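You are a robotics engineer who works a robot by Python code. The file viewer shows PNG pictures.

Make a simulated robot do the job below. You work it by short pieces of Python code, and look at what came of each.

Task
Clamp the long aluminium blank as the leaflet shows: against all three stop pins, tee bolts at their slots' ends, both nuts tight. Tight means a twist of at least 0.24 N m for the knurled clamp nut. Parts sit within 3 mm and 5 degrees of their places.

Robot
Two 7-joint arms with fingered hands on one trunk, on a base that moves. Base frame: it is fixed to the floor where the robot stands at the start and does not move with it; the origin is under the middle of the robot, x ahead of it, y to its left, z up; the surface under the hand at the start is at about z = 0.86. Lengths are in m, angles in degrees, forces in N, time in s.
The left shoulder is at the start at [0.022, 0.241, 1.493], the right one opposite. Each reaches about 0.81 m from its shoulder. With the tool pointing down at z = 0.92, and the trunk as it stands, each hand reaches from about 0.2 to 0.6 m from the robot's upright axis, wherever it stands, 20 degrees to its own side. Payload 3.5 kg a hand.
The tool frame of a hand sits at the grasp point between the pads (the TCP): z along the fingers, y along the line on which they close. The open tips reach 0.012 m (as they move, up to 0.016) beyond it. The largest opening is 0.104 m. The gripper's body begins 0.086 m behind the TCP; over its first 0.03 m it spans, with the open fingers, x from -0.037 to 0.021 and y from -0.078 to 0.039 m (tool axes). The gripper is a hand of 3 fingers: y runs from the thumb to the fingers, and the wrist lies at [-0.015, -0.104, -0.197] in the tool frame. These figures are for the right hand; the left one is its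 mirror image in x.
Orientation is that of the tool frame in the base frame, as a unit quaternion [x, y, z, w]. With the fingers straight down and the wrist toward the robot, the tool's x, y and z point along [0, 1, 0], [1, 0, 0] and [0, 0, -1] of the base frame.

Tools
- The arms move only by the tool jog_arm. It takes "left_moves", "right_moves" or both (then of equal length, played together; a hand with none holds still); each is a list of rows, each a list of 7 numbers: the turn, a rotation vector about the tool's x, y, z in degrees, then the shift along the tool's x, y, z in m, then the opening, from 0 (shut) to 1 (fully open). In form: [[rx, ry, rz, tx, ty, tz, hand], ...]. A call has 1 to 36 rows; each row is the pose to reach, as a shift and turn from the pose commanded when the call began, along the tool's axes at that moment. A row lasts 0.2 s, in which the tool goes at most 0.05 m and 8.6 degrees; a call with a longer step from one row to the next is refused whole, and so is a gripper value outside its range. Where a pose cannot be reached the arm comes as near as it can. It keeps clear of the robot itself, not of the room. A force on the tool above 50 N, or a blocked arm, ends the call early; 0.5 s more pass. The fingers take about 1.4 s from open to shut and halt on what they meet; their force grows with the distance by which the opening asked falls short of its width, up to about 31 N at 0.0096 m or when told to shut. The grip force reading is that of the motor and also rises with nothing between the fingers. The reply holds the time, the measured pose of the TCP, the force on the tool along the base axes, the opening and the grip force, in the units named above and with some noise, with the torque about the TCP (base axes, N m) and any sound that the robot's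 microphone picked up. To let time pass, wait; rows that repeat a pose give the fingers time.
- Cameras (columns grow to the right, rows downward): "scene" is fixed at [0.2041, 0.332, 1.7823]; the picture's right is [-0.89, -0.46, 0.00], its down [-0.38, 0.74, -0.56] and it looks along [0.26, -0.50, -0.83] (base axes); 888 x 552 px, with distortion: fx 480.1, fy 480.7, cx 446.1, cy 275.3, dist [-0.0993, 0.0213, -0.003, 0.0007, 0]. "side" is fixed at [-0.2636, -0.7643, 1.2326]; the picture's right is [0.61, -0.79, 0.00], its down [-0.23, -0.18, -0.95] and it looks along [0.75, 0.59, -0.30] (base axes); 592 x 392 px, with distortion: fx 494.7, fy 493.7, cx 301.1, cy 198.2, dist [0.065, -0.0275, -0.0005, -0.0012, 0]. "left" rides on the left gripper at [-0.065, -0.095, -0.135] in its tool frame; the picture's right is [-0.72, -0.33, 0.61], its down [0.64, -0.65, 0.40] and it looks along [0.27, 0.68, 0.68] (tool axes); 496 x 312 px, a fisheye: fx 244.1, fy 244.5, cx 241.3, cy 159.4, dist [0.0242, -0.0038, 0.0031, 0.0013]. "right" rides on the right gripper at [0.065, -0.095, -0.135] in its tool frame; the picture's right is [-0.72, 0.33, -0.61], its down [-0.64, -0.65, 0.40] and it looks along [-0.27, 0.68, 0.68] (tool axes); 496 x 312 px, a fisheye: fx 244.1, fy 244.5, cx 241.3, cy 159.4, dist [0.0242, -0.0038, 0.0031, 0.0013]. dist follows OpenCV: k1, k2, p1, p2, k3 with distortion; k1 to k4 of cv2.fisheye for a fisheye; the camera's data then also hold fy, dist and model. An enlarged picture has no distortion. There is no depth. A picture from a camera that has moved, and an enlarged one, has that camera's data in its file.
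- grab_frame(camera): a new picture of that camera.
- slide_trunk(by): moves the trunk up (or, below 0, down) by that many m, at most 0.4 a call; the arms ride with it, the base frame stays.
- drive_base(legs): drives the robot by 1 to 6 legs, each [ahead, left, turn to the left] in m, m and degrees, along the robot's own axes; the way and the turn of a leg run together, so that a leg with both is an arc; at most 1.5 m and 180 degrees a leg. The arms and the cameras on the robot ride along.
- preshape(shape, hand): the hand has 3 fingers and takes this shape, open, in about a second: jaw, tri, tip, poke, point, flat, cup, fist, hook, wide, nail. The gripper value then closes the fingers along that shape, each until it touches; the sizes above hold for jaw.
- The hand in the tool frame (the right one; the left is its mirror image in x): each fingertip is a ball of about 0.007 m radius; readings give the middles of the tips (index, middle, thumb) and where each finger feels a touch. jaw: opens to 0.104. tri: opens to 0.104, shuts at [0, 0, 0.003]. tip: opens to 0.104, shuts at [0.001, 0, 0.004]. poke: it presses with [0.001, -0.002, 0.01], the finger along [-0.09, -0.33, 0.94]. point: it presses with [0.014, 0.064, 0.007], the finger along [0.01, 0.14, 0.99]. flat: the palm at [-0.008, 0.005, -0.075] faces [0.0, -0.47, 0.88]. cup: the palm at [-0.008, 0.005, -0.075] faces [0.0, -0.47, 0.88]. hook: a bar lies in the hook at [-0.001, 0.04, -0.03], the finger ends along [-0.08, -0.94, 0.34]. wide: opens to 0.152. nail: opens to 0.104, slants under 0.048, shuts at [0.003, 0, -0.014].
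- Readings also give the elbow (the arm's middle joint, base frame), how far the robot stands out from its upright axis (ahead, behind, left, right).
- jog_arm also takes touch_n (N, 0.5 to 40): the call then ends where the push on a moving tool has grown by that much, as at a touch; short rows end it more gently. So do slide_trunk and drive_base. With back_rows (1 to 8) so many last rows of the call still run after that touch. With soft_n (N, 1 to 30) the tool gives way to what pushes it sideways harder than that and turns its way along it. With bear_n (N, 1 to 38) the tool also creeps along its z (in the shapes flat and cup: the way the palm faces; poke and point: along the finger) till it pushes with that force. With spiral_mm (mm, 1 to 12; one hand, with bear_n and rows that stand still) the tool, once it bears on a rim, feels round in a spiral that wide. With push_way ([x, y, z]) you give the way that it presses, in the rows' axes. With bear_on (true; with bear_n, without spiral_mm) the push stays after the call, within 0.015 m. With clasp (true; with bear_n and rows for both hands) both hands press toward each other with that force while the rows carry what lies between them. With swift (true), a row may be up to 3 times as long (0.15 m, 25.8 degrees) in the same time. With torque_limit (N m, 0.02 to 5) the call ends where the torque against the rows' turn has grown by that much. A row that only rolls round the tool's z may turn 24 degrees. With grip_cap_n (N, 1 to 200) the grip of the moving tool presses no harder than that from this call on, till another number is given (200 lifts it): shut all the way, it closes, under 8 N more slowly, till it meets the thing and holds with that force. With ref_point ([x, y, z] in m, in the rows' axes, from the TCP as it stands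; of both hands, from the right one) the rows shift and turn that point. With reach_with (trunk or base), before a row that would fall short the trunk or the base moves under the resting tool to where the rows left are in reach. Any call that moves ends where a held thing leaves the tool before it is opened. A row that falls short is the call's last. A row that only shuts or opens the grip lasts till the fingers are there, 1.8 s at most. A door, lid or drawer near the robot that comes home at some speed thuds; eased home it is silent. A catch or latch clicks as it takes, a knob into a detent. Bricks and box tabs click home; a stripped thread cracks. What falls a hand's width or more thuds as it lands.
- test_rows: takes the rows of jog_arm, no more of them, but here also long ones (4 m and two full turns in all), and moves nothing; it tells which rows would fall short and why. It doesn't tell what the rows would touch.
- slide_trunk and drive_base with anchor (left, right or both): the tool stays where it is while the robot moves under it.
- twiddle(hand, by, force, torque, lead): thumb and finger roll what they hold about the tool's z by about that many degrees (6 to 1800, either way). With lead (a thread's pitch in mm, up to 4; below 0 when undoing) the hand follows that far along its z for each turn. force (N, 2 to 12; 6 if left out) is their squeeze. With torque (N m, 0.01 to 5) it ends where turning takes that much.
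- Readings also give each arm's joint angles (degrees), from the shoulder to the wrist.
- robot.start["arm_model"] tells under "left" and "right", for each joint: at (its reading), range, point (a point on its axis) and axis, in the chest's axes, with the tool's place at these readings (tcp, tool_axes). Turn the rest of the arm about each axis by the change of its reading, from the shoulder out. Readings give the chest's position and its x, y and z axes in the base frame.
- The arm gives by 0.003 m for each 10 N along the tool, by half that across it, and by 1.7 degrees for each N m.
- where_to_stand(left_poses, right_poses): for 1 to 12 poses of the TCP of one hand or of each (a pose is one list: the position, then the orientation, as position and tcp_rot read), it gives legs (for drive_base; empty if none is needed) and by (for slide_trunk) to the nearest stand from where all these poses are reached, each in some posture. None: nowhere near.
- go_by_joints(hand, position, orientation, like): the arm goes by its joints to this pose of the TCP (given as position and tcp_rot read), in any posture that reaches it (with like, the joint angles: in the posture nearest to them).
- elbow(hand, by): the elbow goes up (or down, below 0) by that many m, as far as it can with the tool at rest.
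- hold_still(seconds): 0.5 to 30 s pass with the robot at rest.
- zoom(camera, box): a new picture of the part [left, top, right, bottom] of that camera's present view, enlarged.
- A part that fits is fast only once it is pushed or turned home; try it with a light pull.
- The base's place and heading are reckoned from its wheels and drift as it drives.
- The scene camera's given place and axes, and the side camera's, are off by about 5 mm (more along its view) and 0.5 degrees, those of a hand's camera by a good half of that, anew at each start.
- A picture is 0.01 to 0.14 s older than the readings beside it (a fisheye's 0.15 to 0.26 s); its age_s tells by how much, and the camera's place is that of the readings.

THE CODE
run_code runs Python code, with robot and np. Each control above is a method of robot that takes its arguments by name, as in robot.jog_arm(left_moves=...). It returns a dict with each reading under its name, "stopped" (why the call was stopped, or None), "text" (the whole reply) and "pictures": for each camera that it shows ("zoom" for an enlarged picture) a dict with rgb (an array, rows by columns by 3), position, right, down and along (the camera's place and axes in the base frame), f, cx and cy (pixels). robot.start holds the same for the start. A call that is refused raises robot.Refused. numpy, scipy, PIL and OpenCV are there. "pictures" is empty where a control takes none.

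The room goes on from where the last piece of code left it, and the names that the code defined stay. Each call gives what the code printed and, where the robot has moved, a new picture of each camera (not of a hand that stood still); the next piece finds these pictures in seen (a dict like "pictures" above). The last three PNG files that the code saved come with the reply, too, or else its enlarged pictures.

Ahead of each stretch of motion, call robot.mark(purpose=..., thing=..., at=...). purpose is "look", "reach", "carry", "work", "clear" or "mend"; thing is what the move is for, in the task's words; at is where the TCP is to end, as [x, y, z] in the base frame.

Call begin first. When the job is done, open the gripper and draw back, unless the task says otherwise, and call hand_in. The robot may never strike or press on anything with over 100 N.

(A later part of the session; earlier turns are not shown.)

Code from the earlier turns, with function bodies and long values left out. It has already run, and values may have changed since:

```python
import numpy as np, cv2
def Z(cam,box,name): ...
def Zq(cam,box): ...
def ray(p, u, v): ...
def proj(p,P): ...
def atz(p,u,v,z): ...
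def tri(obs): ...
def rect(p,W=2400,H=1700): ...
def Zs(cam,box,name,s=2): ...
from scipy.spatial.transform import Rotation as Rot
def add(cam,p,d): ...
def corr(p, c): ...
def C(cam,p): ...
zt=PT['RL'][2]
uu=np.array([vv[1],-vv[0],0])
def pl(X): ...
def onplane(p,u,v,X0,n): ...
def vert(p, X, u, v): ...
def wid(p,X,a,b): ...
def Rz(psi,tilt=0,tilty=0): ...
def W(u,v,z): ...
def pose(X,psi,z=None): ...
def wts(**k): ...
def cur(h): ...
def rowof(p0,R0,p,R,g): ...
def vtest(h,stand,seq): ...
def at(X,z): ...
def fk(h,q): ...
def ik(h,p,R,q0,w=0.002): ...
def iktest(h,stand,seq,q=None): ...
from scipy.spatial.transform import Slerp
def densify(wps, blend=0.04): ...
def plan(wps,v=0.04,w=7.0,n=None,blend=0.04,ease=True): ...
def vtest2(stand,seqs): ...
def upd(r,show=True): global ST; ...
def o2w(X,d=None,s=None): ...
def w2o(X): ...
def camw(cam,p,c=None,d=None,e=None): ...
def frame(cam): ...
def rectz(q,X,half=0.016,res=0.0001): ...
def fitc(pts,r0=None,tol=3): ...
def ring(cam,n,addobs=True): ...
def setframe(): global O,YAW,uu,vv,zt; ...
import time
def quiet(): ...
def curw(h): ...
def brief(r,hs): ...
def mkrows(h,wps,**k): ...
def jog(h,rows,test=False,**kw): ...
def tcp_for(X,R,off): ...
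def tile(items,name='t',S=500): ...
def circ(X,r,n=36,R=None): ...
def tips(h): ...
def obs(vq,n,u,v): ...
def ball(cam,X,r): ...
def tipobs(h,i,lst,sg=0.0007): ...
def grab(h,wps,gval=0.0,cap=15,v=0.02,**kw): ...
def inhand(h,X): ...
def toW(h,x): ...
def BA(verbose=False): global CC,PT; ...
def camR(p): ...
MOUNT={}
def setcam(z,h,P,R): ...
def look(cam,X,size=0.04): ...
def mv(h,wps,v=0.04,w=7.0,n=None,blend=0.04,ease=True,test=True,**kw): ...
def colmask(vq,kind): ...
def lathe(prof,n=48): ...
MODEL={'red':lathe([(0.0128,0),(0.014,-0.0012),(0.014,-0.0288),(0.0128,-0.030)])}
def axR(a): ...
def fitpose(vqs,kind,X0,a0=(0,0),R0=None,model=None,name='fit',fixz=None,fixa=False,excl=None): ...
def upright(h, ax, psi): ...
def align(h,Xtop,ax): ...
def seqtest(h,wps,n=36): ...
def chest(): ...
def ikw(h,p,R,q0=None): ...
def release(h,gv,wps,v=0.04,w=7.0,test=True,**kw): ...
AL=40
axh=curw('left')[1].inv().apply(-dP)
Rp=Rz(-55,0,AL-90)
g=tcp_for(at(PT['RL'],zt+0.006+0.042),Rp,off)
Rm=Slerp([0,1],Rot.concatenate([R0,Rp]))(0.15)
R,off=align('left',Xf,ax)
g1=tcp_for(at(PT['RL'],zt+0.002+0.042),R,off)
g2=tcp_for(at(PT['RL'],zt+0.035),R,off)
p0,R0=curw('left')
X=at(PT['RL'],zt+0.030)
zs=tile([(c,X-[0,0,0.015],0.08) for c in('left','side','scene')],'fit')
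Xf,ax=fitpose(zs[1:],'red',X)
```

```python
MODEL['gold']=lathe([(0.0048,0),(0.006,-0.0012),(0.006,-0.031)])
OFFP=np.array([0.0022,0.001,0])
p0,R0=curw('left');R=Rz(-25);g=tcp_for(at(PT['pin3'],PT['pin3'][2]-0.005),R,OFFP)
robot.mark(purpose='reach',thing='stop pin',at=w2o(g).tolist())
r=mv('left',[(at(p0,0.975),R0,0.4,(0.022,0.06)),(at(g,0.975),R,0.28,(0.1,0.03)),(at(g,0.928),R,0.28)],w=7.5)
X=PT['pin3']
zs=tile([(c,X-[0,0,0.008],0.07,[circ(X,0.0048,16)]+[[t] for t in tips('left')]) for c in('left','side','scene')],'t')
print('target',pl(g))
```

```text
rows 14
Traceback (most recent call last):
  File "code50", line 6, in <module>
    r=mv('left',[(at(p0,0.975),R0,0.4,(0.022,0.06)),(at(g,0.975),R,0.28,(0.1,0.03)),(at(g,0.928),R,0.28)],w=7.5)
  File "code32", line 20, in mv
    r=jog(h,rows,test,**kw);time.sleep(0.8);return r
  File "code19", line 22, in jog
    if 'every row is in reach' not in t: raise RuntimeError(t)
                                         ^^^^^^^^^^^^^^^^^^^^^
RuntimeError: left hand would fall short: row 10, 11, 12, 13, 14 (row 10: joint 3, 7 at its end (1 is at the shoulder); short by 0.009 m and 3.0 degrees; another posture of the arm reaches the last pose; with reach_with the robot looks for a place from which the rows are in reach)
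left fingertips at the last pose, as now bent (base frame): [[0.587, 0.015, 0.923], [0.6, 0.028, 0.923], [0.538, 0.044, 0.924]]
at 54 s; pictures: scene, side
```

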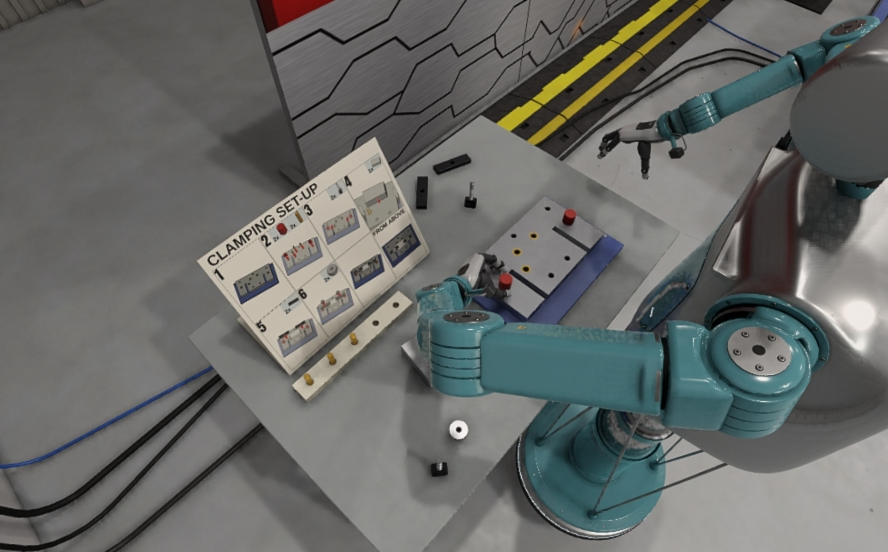

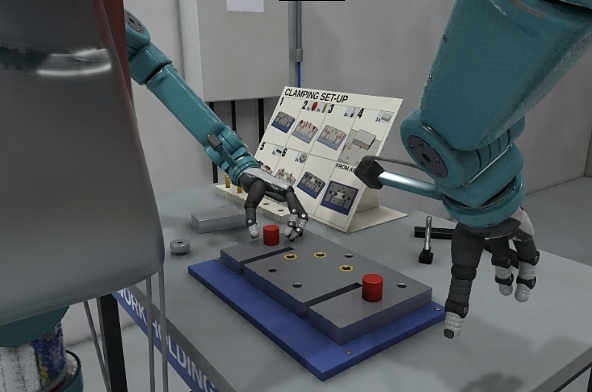

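```python
def fkw(h,q):
    c,Rc=chest();P,Q,pts=fk(h,q);return c+Rc.apply(P),Rc*Q,c+Rc.apply(pts)
qa,_,_=ikw('left',at(p0,0.975),R0);qb,e,_=ikw('left',at(g,0.965),R,np.array([38,33,-32,75,40,-60,0.]));print(qa.round(0),qb.round(0),e)
path=[]
for t in np.linspace(0,1,11):
    P,Q,pts=fkw('left',qa+(qb-qa)*t);path.append((P,Q));print(round(t,1),pl(P)[:2].round(0),P[2].round(3),Q.apply([0,0,1]).round(2),'cam',(P+Q.apply(MOUNT['left'][0]))[2].round(3))
wps=[(at(p0,0.975),R0,0.4,0.02)]+[(P,Q,0.34,0.01) for P,Q in path[1:]]+[(at(g,0.928),R,0.28)]
rows=mkrows('left',wps,w=7.5);print(len(rows),robot.test_rows(left_moves=rows)['text'].split('\n')[0])
quiet()
```

```text
[  80.   33. -120.   81.   -4.   30.  129.] [ 41.  38. -32.  73.  49. -57.  -2.] 5.485843974200771e-05
0.0 [  2. 127.] 0.975 [-0.61 -0.44 -0.66] cam 1.111
0.1 [ 57. 112.] 0.994 [-0.41 -0.57 -0.71] cam 1.112
0.2 [111. 115.] 1.013 [-0.19 -0.65 -0.74] cam 1.114
0.3 [159. 137.] 1.027 [ 0.01 -0.65 -0.76] cam 1.115
0.4 [197. 172.] 1.035 [ 0.18 -0.6  -0.78] cam 1.116
0.5 [222. 217.] 1.034 [ 0.29 -0.49 -0.82] cam 1.115
0.6 [232. 266.] 1.026 [ 0.33 -0.36 -0.87] cam 1.113
0.7 [228. 315.] 1.012 [ 0.3  -0.23 -0.92] cam 1.108
0.8 [211. 360.] 0.995 [ 0.23 -0.12 -0.97] cam 1.104
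0.9 [183. 398.] 0.979 [ 0.12 -0.05 -0.99] cam 1.1
1.0 [149. 429.] 0.965 [ 0.  0. -1.] cam 1.099
19 every row is in reach
at 54 s; pictures: scene, side, q.png
```

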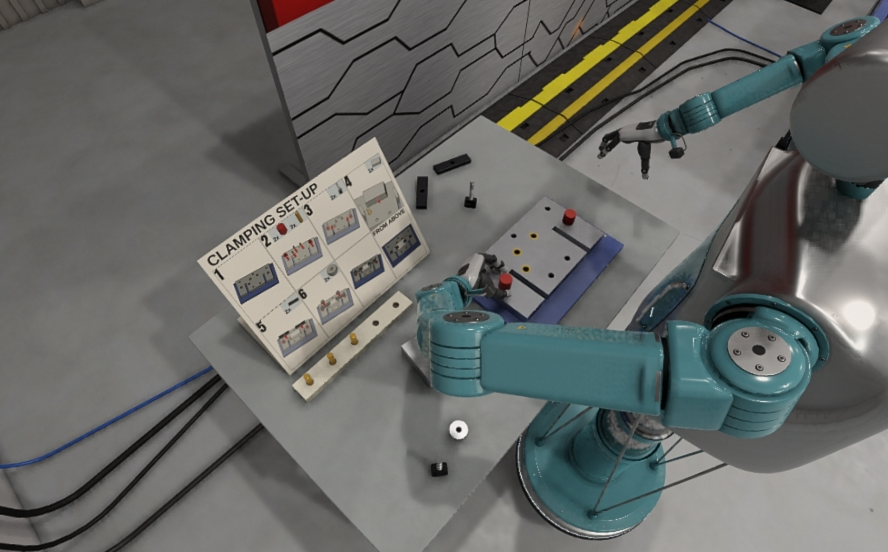

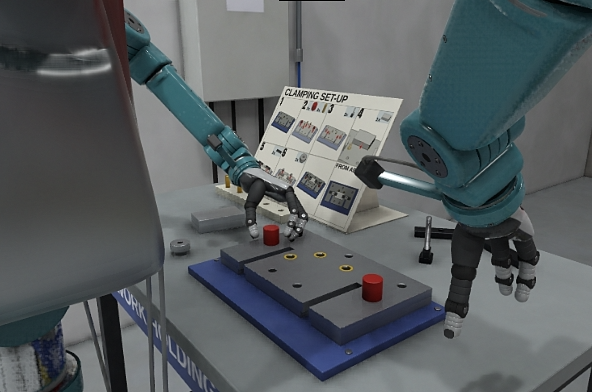

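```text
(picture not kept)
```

```python
A0,B0=path[0][0],path[-1][0]
for mix in(0,0.25,0.5):
    wps=[(at(p0,0.975),R0,0.4,0.02)]+[((A0+(B0-A0)*(i+1)/10)*(1-mix)+P*mix,Q,0.4-0.012*(i+1),0.015) for i,(P,Q) in enumerate(path[1:])]+[(at(g,0.928),R,0.28)]
    rows=mkrows('left',wps,w=7.5);t=robot.test_rows(left_moves=rows)['text'].split('\n')[0];print(mix,len(rows),t)
    if t.startswith('every'): break
if t.startswith('every'):
    r=jog('left',rows);time.sleep(0.8)
    X=PT['pin3']
    zs=tile([(c,X-[0,0,0.008],0.07,[circ(X,0.0048,16)]+[[t] for t in tips('left')]) for c in('left','side','scene')],'t')
    print('target',pl(g))
```

```text
0 18 every row is in reach
t 58.1 stopped: None
left pl [148.3 428.8] z 0.9261 psi -25.4 zaxis [-0.03  0.26] F [0.5, 0.5, -0.9] M [0.0, -0.02, -0.01] w 0.0282 gf 0.2
   q [55.2, 45.0, -69.1, 67.4, 63.2, -37.5, 8.4] tips [[-0.0061, 0.022, 0.0038], [0.0117, 0.0225, 0.0047], [-0.0002, -0.022, 0.0028]]
   * left joints allow a turn about the tool's z of: [40.0, -100.0]
target [148.839  428.5445   6.1759]
at 58 s; pictures: scene, left, side, t.png
```

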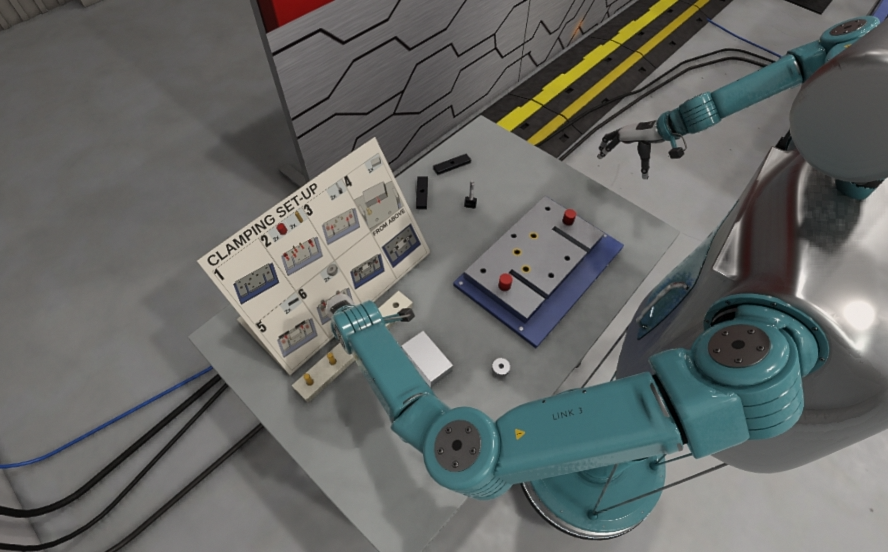

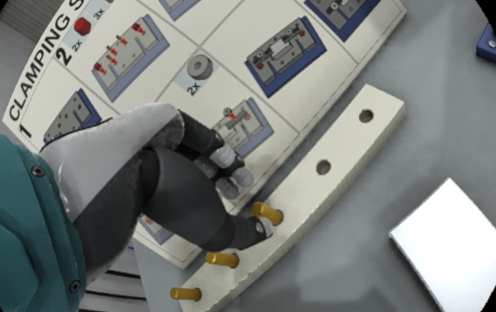

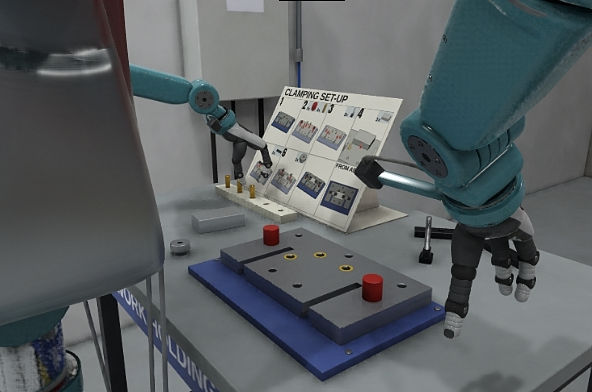

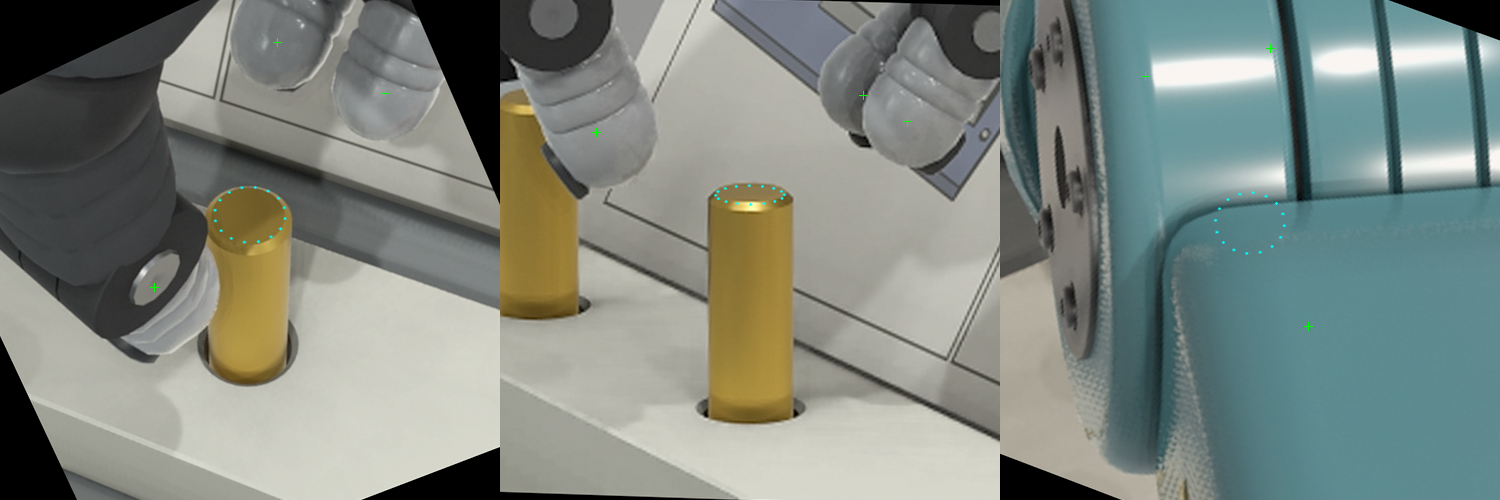

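```python
r=grab('left',[(g,R,0.24)],cap=7,v=0.012)
off=inhand('left',PT['pin3']);print(off)
p0,R0=curw('left')
robot.mark(purpose='carry',thing='stop pin',at=w2o(at(PT['Y3'],0.92)).tolist())
if r.get('left_touch') is not None:
    r=mv('left',[(p0+[0,0,0.021],R0,0)],v=0.008)
X=toW('left',off)
zs=tile([(c,X-[0,0,0.025],0.08,[circ(X,0.0048,16)]) for c in('left','side')],'t')
```

```text
rows 5
t 60.5 stopped: None
left pl [149.9 427.1] z 0.9065 psi -24.8 zaxis [0.1  0.06] F [-0.4, 0.0, 0.3] M [0.02, 0.02, 0.0] w 0.0021 gf 5.3
   q [53.9, 42.7, -69.1, 63.3, 63.4, -35.1, 6.9] tips [[-0.0061, 0.0088, 0.0042], [0.0118, 0.0102, 0.0043], [0.0002, -0.0098, 0.0031]]
   * left_touch: [[-0.0019, 0.0061, 0.004], [0.0076, 0.0059, 0.0046], [0.0015, -0.0051, 0.005]]
   * left joints allow a turn about the tool's z of: [0.0, -100.0]
[ 0.0035 -0.0003 -0.005 ]
rows 5
t 61.9 stopped: None
left pl [150.7 428.4] z 0.9289 psi -24.8 zaxis [0.1  0.06] F [0.0, -0.7, -0.6] M [0.0, -0.01, 0.0] w 0.0034 gf 5.0
   q [55.1, 44.9, -68.4, 67.6, 62.4, -38.1, 9.2] tips [[-0.0065, 0.008, 0.0039], [0.0109, 0.0092, 0.0041], [0.0002, -0.0098, 0.0031]]
   * left_touch: [[-0.0015, 0.0059, 0.004], [0.0073, 0.0064, 0.0036], [0.0023, -0.0037, 0.0042]]
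   * left joints allow a turn about the tool's z of: [40.0, -100.0]
at 62 s; pictures: scene, left, side, t.png
```

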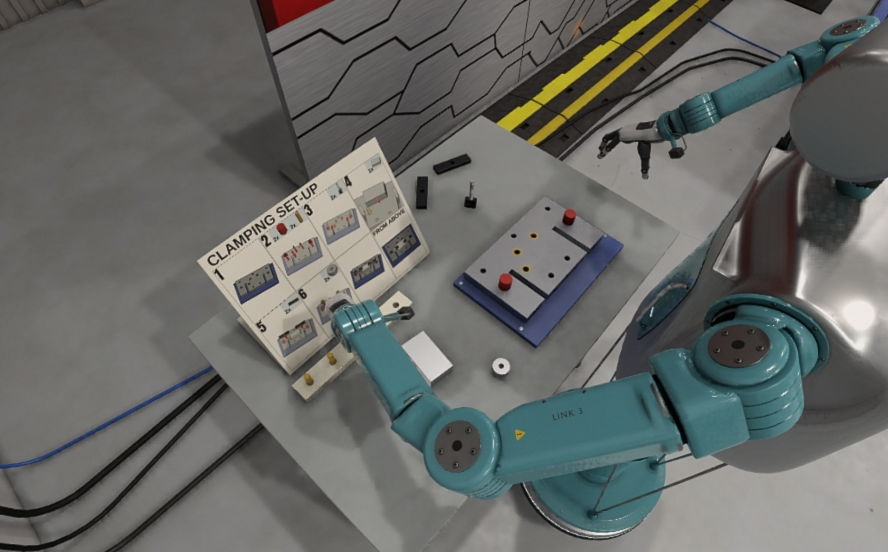

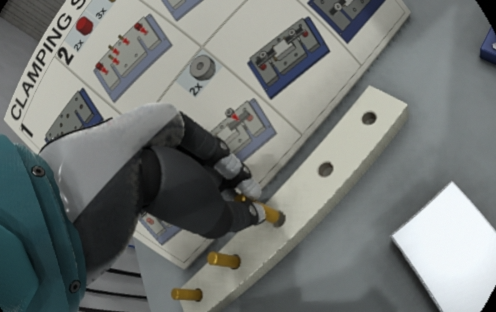

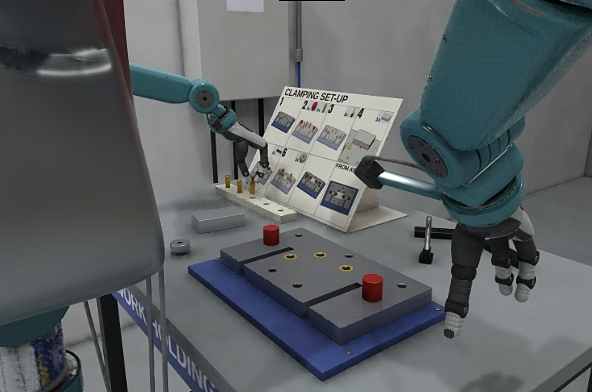

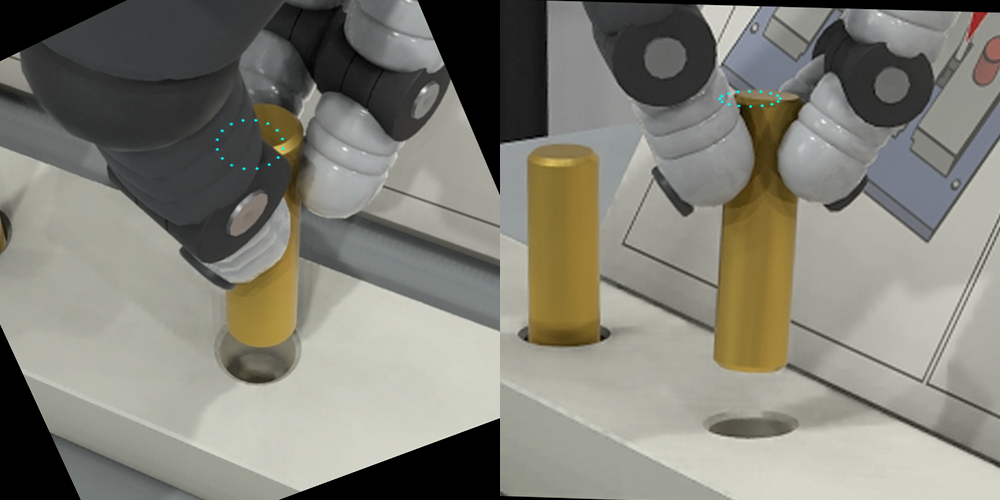

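```python
LP=0.044
MODEL['gold']=lathe([(0.0048,0),(0.006,-0.0012),(0.006,-LP+0.0012),(0.0048,-LP)])
Xf,ax=fitpose(zs,'gold',X,name='f0')
def carry_pin(hole,psi):
    global off
    off=inhand('left',Xf);p0,R0=curw('left');R=upright('left',ax,psi)
    g=tcp_for(at(PT[hole],zt+0.004+LP),R,off)
    r=mv('left',[(at(p0,0.988),R0,0,(0.04,0.1)),(at(g,0.988),R,0,(0.06,0.025)),(g,R,0)],v=0.038)
def meas_pin(hole,use=(0,1,2),dz=0.028):
    global Xf,ax,zs
    X=toW('left',off)
    zs=tile([(c,X-[0,0,dz],0.075) for c in('left','side','scene')],'fit')
    Xf,ax=fitpose([zs[i] for i in use],'gold',X,excl=[circ(PT[hole],0.011)] if False else None);print('end',pl(Xf-LP*ax),'hole',pl(PT[hole]))
carry_pin('Y3',-50);meas_pin('Y3')
```

```text
fit top [153.98 431.57  33.69] shift [ 2.71 -1.07  0.11] tilt(u,v) [5.51 2.67] inl 0.34
rows 17
t 65.7 stopped: None
left pl [ 30.4 -33.7] z 0.9425 psi -49.8 zaxis [ 6.17 -1.51] F [0.3, 0.4, -0.5] M [0.04, 0.0, -0.01] w 0.0036 gf 7.2
   q [52.2, 2.7, -84.0, 85.9, 16.8, -61.9, 48.3] tips [[-0.0068, 0.0071, 0.0028], [0.0114, 0.0083, 0.0044], [0.0002, -0.0098, 0.0031]]
   * left_touch: [[-0.0021, 0.0048, 0.0035], [0.0084, 0.0067, 0.0031], [0.0022, -0.0041, 0.0027]]
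   * left joints allow a turn about the tool's z of: [90.0, -50.0]
fit top [ 35.58 -32.15  48.53] shift [ 1.49 -0.35  0.81] tilt(u,v) [-0.99 -1.07] inl 0.18
end [ 36.342  -31.3326   4.5439] hole [ 35.337  -31.9991   0.0086]
at 66 s; pictures: scene, left, side, f0.png, fit.png
```

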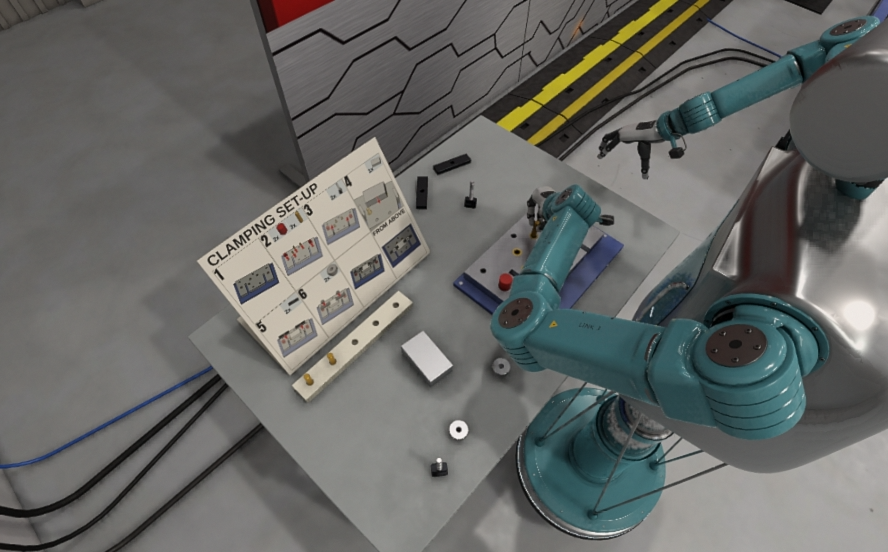

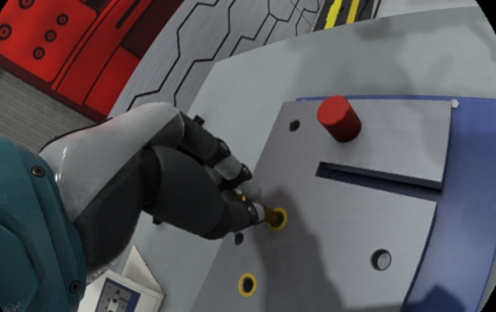

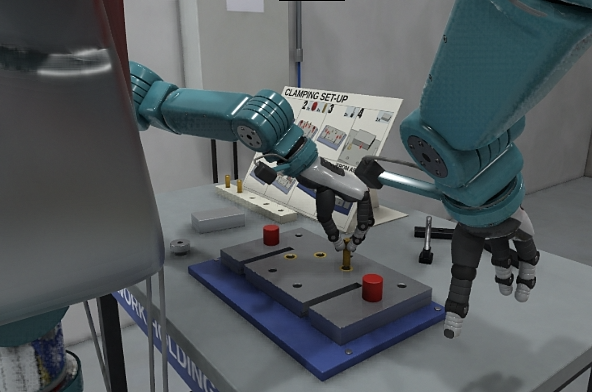

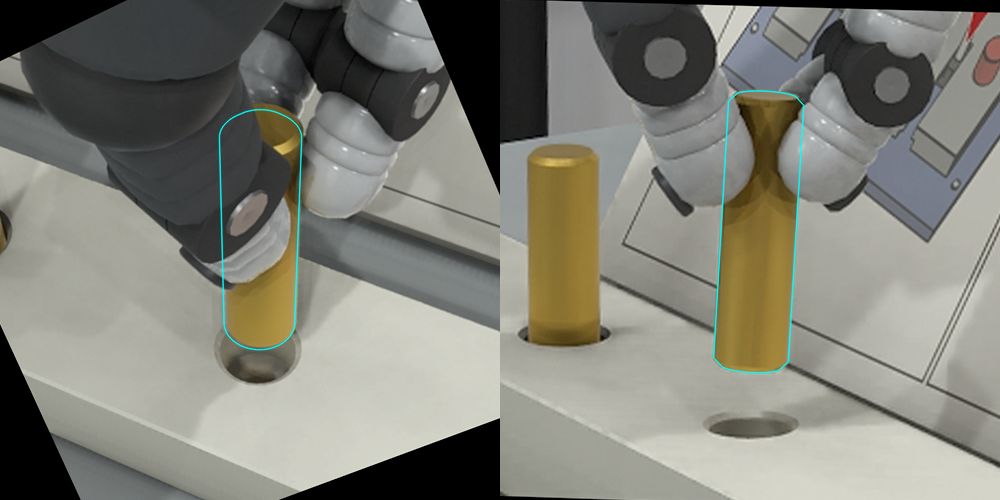

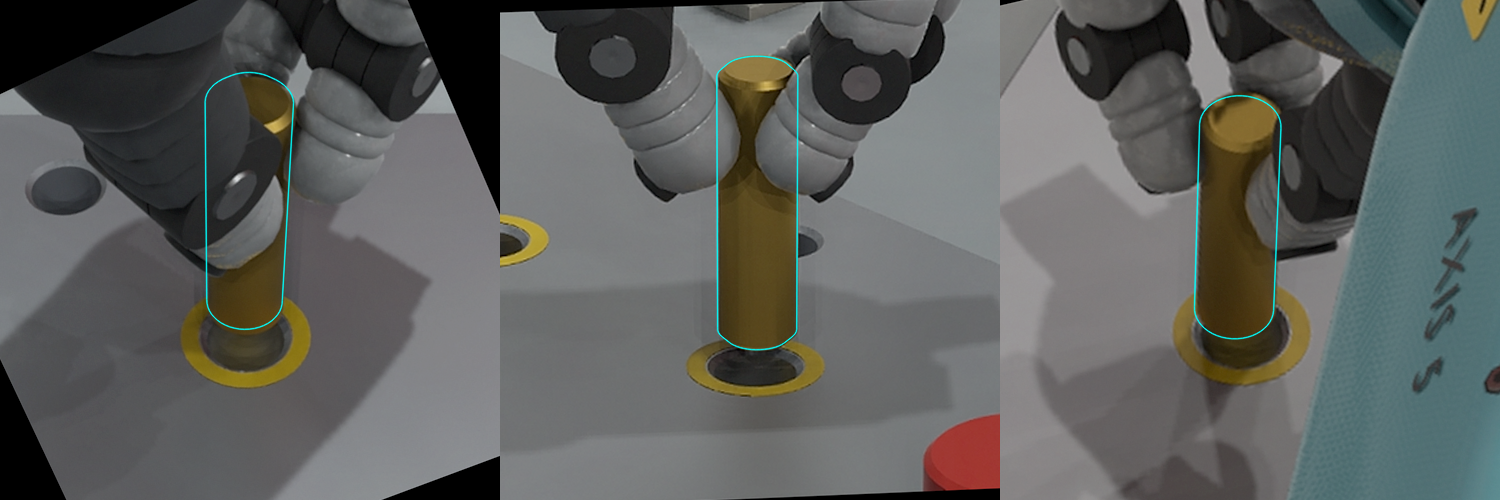

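```python
def insert_pin(hole,ztop=0.0215):
    global off
    R,off=align('left',Xf,ax)
    g1=tcp_for(at(PT[hole],zt+0.002+LP),R,off);g2=tcp_for(at(PT[hole],zt+ztop),R,off)
    r=mv('left',[(g1,R,0,0.001),(g2,R,0)],v=0.005,w=2,touch_n=4)
    X=toW('left',off);print('top expected',pl(X));return r
r=insert_pin('Y3')
X=toW('left',off)
zs=tile([(c,X-[0,0,0.012],0.06,[circ(X,0.0048,16)]) for c in('left','side','scene')],'t')
```

```text
rows 8
t 68.0 stopped: stopped in row 8 (left hand): the force on the tool changed by as much as was asked; the commanded pose now lies on the row's line, as far along as the tool got
left pl [ 31.6 -33.6] z 0.9207 psi -50.3 zaxis [ 4.77 -2.41] F [-0.1, 0.0, 1.9] M [0.04, -0.04, -0.02] w 0.003 gf 7.2
   q [50.2, 2.5, -84.1, 82.1, 16.7, -57.3, 47.4] tips [[-0.0056, 0.0069, 0.0029], [0.0114, 0.0083, 0.0044], [0.0002, -0.0098, 0.0031]]
   * left_touch: [[-0.0021, 0.0048, 0.0035], [0.0084, 0.0062, 0.003], [0.0019, -0.0043, 0.0041]]
   * left joints allow a turn about the tool's z of: [90.0, -50.0]
   * stopped in row 8 (left hand): the force on the tool changed by as much as was asked; the commanded pose now lies on the row's line, as far along as the tool got
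top expected [ 36.9297 -31.9627  26.5948]
at 68 s; pictures: scene, left, side, t.png
```

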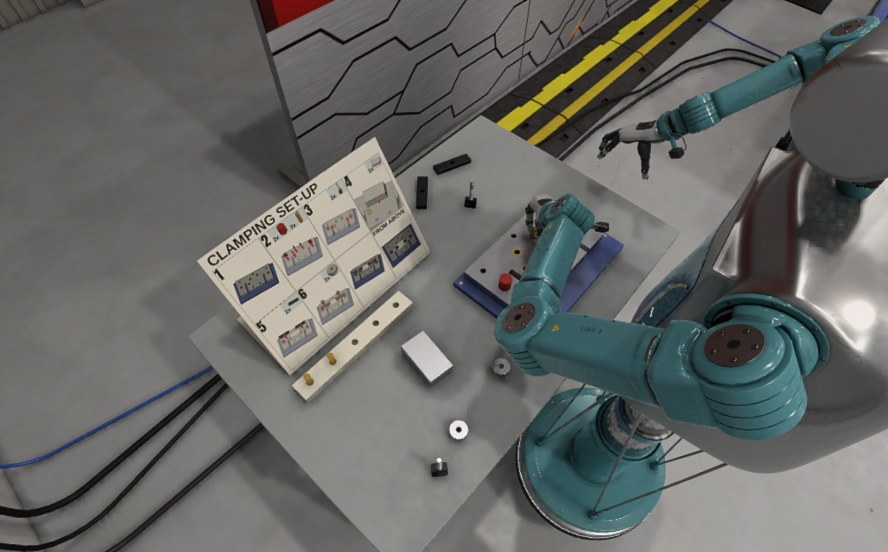

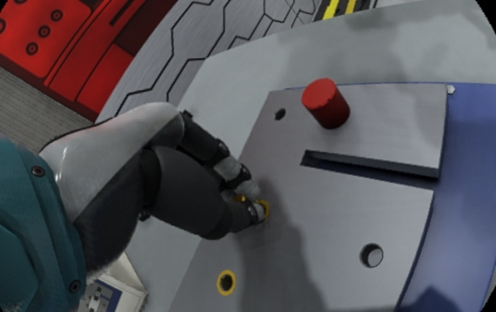

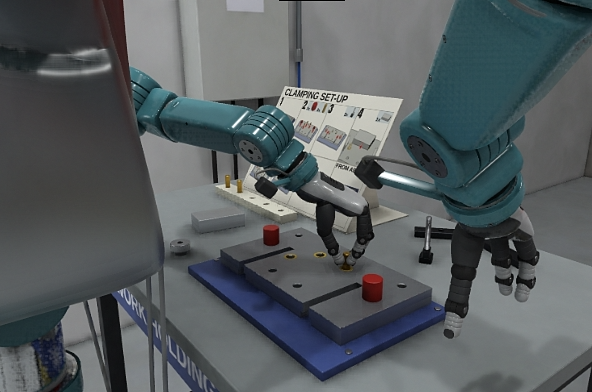

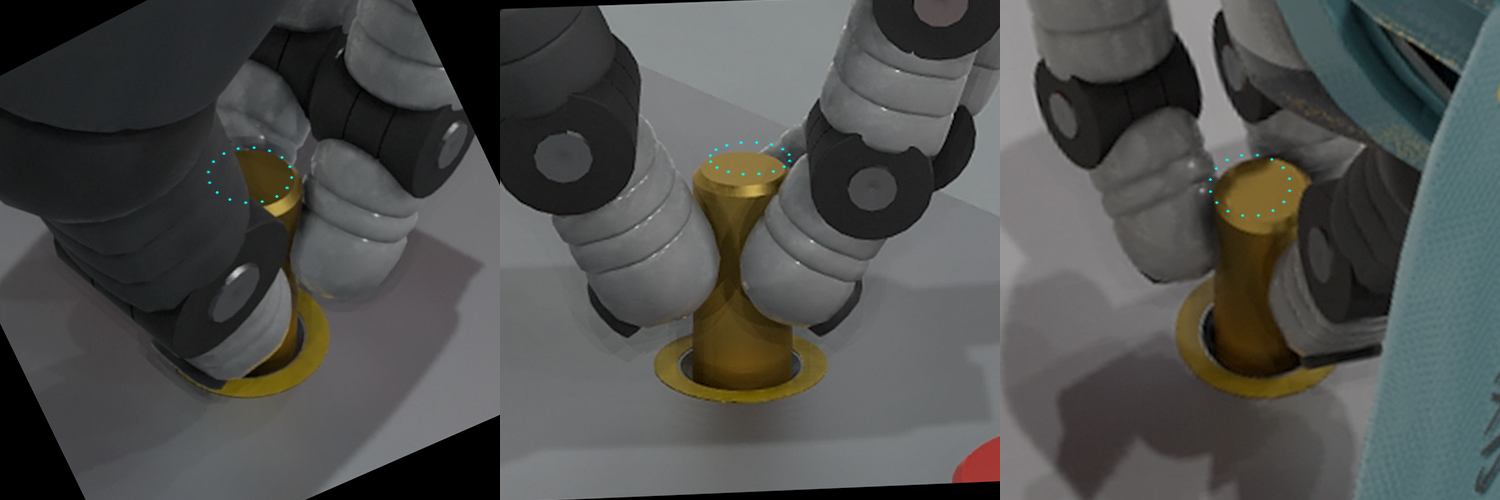

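```python
OFFP=np.array([0.0027,0.0008,0])
def fetch_pin(n,psi,hole):
    global off,Xf,ax,zs
    p0,R0=curw('left');R=Rz(psi);g=tcp_for(at(PT[n],PT[n][2]-0.0055),R,OFFP)
    robot.mark(purpose='clear',thing='stop pin',at=w2o(at(p0,0.965)).tolist())
    jog('left',[[0,0,0,0,0,0,0.26]])
    robot.mark(purpose='reach',thing='stop pin',at=w2o(g).tolist())
    rows=mkrows('left',[(at(p0,0.972),R0,0.26,(0.025,0.08)),(at(g,0.972),R,0.26,(0.1,0.035)),(at(g,0.915),R,0.26,0),(g,R,0.26)],v=0.042)
    r=jog('left',rows,True)
    e=(curw('left')[0]-g)*1000;print('err',e.round(1))
    if np.abs(e).max()>2.6: return
    r=jog('left',[[0,0,0,0,0,0,0]],grip_cap_n=7)
    off=inhand('left',PT[n]);p0,R0=curw('left')
    if r.get('left_touch') is None: return
    robot.mark(purpose='carry',thing='stop pin',at=w2o(at(PT[hole],0.92)).tolist())
    r=mv('left',[(p0+[0,0,0.019],R0,0)],v=0.008)
    X=toW('left',off)
    zs=tile([(c,X-[0,0,0.025],0.08) for c in('left','side')],'f0')
    Xf,ax=fitpose(zs,'gold',X,name='f0')
fetch_pin('pin2',-15,'Y2')
zz=tile([(c,PT['Y3']+[0,0,0.013],0.05,[circ(PT['Y3']+[0,0,0.026],0.0048,16)]) for c in('side',)],'t')
```

```text
t 69.3 stopped: None
left pl [ 31.4 -34.1] z 0.9189 psi -50.1 zaxis [ 4.73 -2.3 ] F [0.3, 0.2, 0.4] M [0.04, 0.01, 0.0] w 0.0262 gf 0.1
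   q [50.2, 2.5, -84.1, 82.0, 16.6, -57.2, 47.4] tips [[-0.0055, 0.021, 0.004], [0.0112, 0.021, 0.0038], [0.0009, -0.0213, 0.0031]]
   * left_mean force: [-0.2, 0.23, 0.75]
   * right_mean force: [-0.14, 0.23, -0.27]
   * left joints allow a turn about the tool's z of: [90.0, -50.0]
t 73.4 stopped: None
left pl [149.  488.9] z 0.9065 psi -14.8 zaxis [ 0.05 -0.25] F [-1.3, -0.2, 0.2] M [0.01, -0.01, -0.02] w 0.0264 gf 0.1
   q [53.5, 44.6, -67.4, 57.8, 63.5, -33.8, 10.7] tips [[-0.0055, 0.021, 0.004], [0.0112, 0.021, 0.0038], [0.0003, -0.0219, 0.0022]]
   * left joints allow a turn about the tool's z of: [0.0, -90.0]
err [-0.1  1.1  0.6]
t 74.7 stopped: None
left pl [149.1 489.2] z 0.9063 psi -14.8 zaxis [ 0.05 -0.25] F [-0.3, -0.7, 0.0] M [-0.05, -0.01, -0.02] w 0.0022 gf 6.4
   q [53.5, 44.6, -67.5, 57.7, 63.5, -33.8, 10.8] tips [[-0.0065, 0.0069, 0.0052], [0.0104, 0.0081, 0.004], [0.0007, -0.0109, 0.0026]]
   * left_mean force: [-0.04, -0.05, 0.01]
   * left_touch: [[-0.0022, 0.0046, 0.0048], [0.007, 0.0044, 0.0039], [0.0009, -0.0048, 0.0032]]
   * right_mean force: [0.04, -0.02, -0.19]
   * left joints allow a turn about the tool's z of: [0.0, -90.0]
rows 5
t 76.1 stopped: None
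left pl [149.  489.8] z 0.9253 psi -14.8 zaxis [ 0.05 -0.25] F [-0.4, -0.2, -0.7] M [0.01, 0.01, 0.01] w 0.0018 gf 7.1
   q [54.4, 47.0, -66.9, 62.1, 62.2, -36.4, 13.3] tips [[-0.0048, 0.0072, 0.0034], [0.011, 0.0092, 0.0041], [0.0003, -0.0097, 0.0028]]
   * left_touch: [[-0.0023, 0.0053, 0.0046], [0.0065, 0.0061, 0.0043], [0.0026, -0.0043, 0.0028]]
   * left joints allow a turn about the tool's z of: [0.0, -90.0]
fit top [150.91 493.56  30.88] shift [1.29 2.17 0.81] tilt(u,v) [0.45 1.07] inl 0.32
at 76 s; pictures: scene, left, side, f0.png, t.png
```

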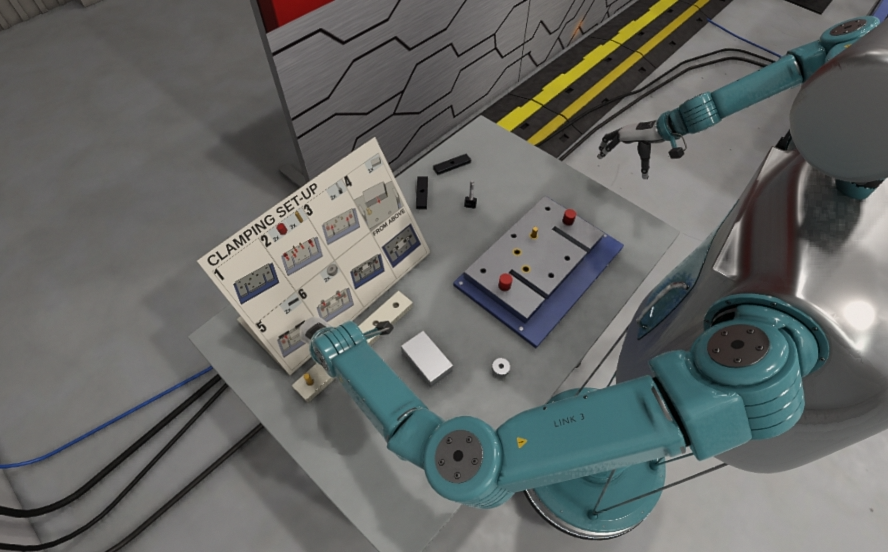

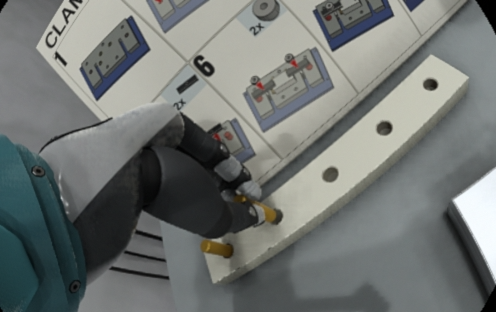

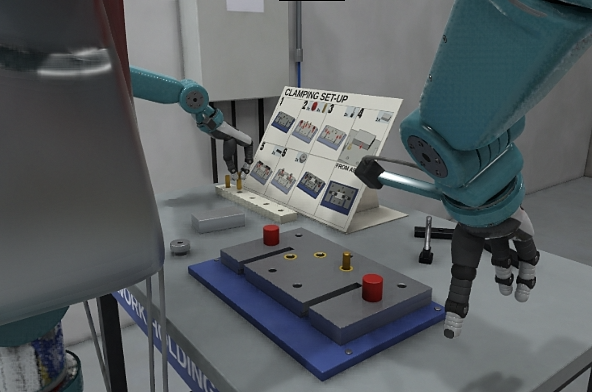

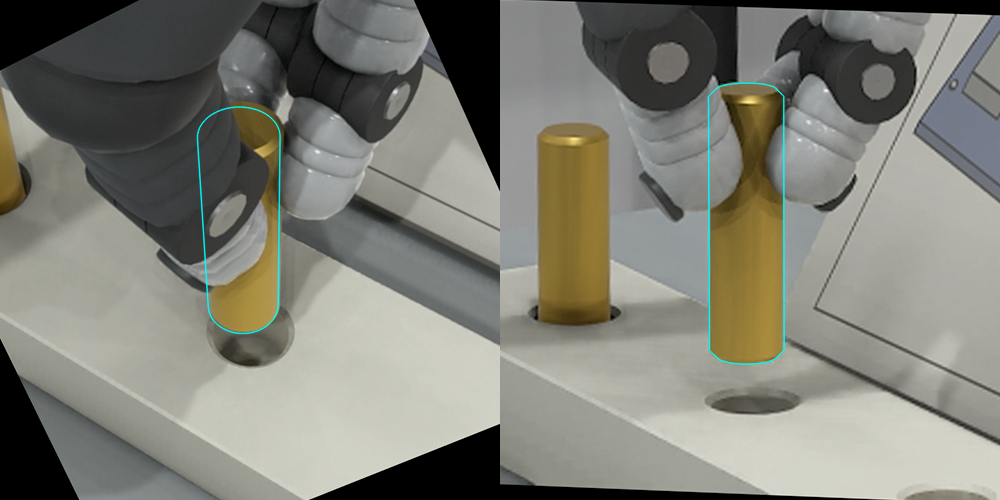

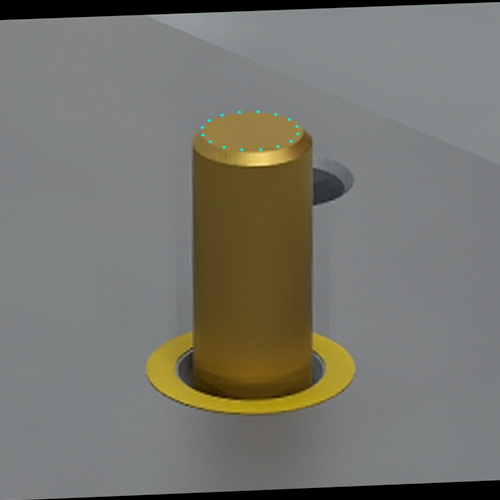

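```python
carry_pin('Y2',-45);meas_pin('Y2')
```

```text
rows 17
t 80.0 stopped: None
left pl [30.5 29.1] z 0.9415 psi -45.3 zaxis [0.91 0.5 ] F [-0.9, -0.2, -0.3] M [-0.01, -0.02, -0.01] w 0.0009 gf 6.8
   q [52.9, 12.1, -81.9, 92.9, 23.8, -64.5, 48.5] tips [[-0.0067, 0.0067, 0.0044], [0.011, 0.0092, 0.0041], [0.0, -0.0086, 0.0029]]
   * left_touch: [[-0.0032, 0.0037, 0.0037], [0.0068, 0.0062, 0.0051], [0.0016, -0.0039, 0.0036]]
   * left joints allow a turn about the tool's z of: [100.0, -80.0]
fit top [34.14 29.78 47.15] shift [-0.18 -1.5  -0.01] tilt(u,v) [ 3.58 -1.71] inl 0.25
end [31.3919 31.0972  3.2587] hole [35.3346 32.0022  0.0028]
at 80 s; pictures: scene, left, side, fit.png
```

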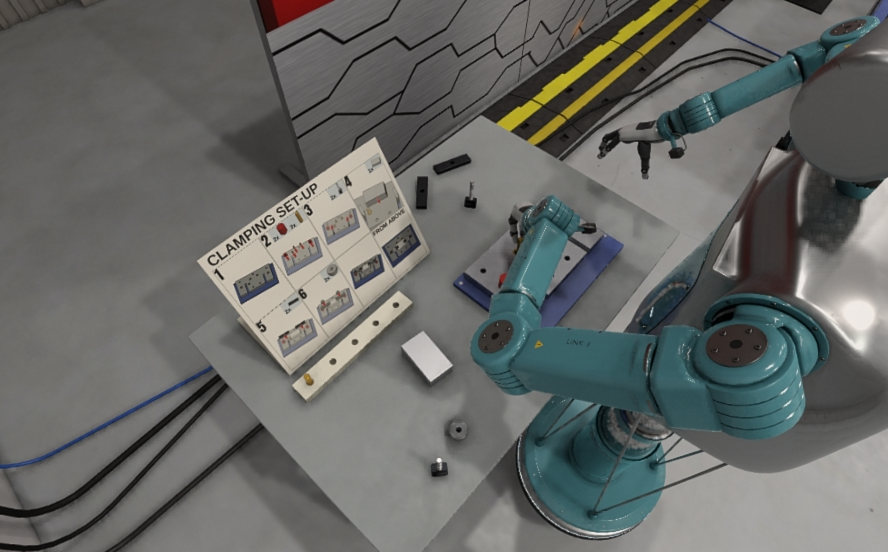

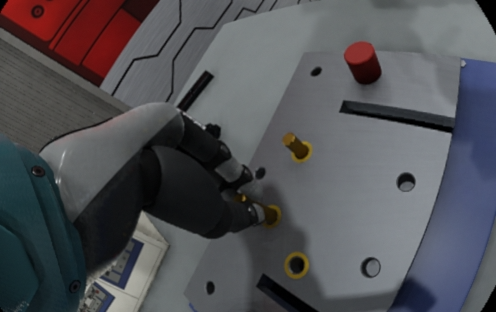

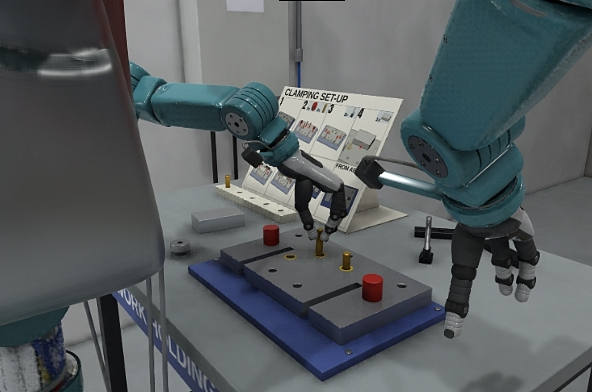

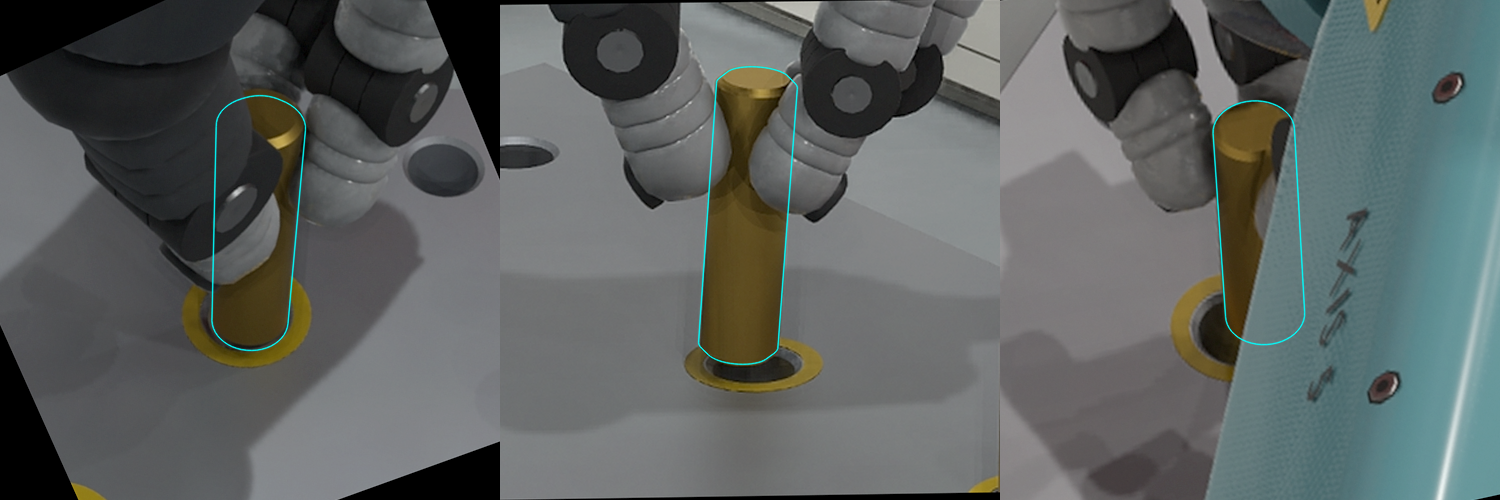

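```python
r=insert_pin('Y2',0.023)
X=toW('left',off)
zs=tile([(c,X-[0,0,0.012],0.06,[circ(PT['Y2']+[0,0,0.026],0.0048,16)]) for c in('left','side')],'t')
```

```text
rows 9
t 82.0 stopped: None
left pl [31.9 30.8] z 0.9186 psi -45.3 zaxis [ 3.85 -2.13] F [0.0, 0.1, 2.6] M [0.03, 0.0, 0.0] w 0.0004 gf 6.8
   q [49.9, 13.3, -83.6, 91.9, 16.4, -58.9, 51.5] tips [[-0.0067, 0.0067, 0.0044], [0.0112, 0.0079, 0.0042], [-0.0007, -0.009, 0.0031]]
   * left_touch: [[-0.0033, 0.0042, 0.0041], [0.0077, 0.006, 0.0041], [0.0014, -0.0036, 0.0036]]
   * left joints allow a turn about the tool's z of: [40.0, -70.0]
top expected [35.1761 31.6892 24.4414]
at 82 s; pictures: scene, left, side, t.png
```

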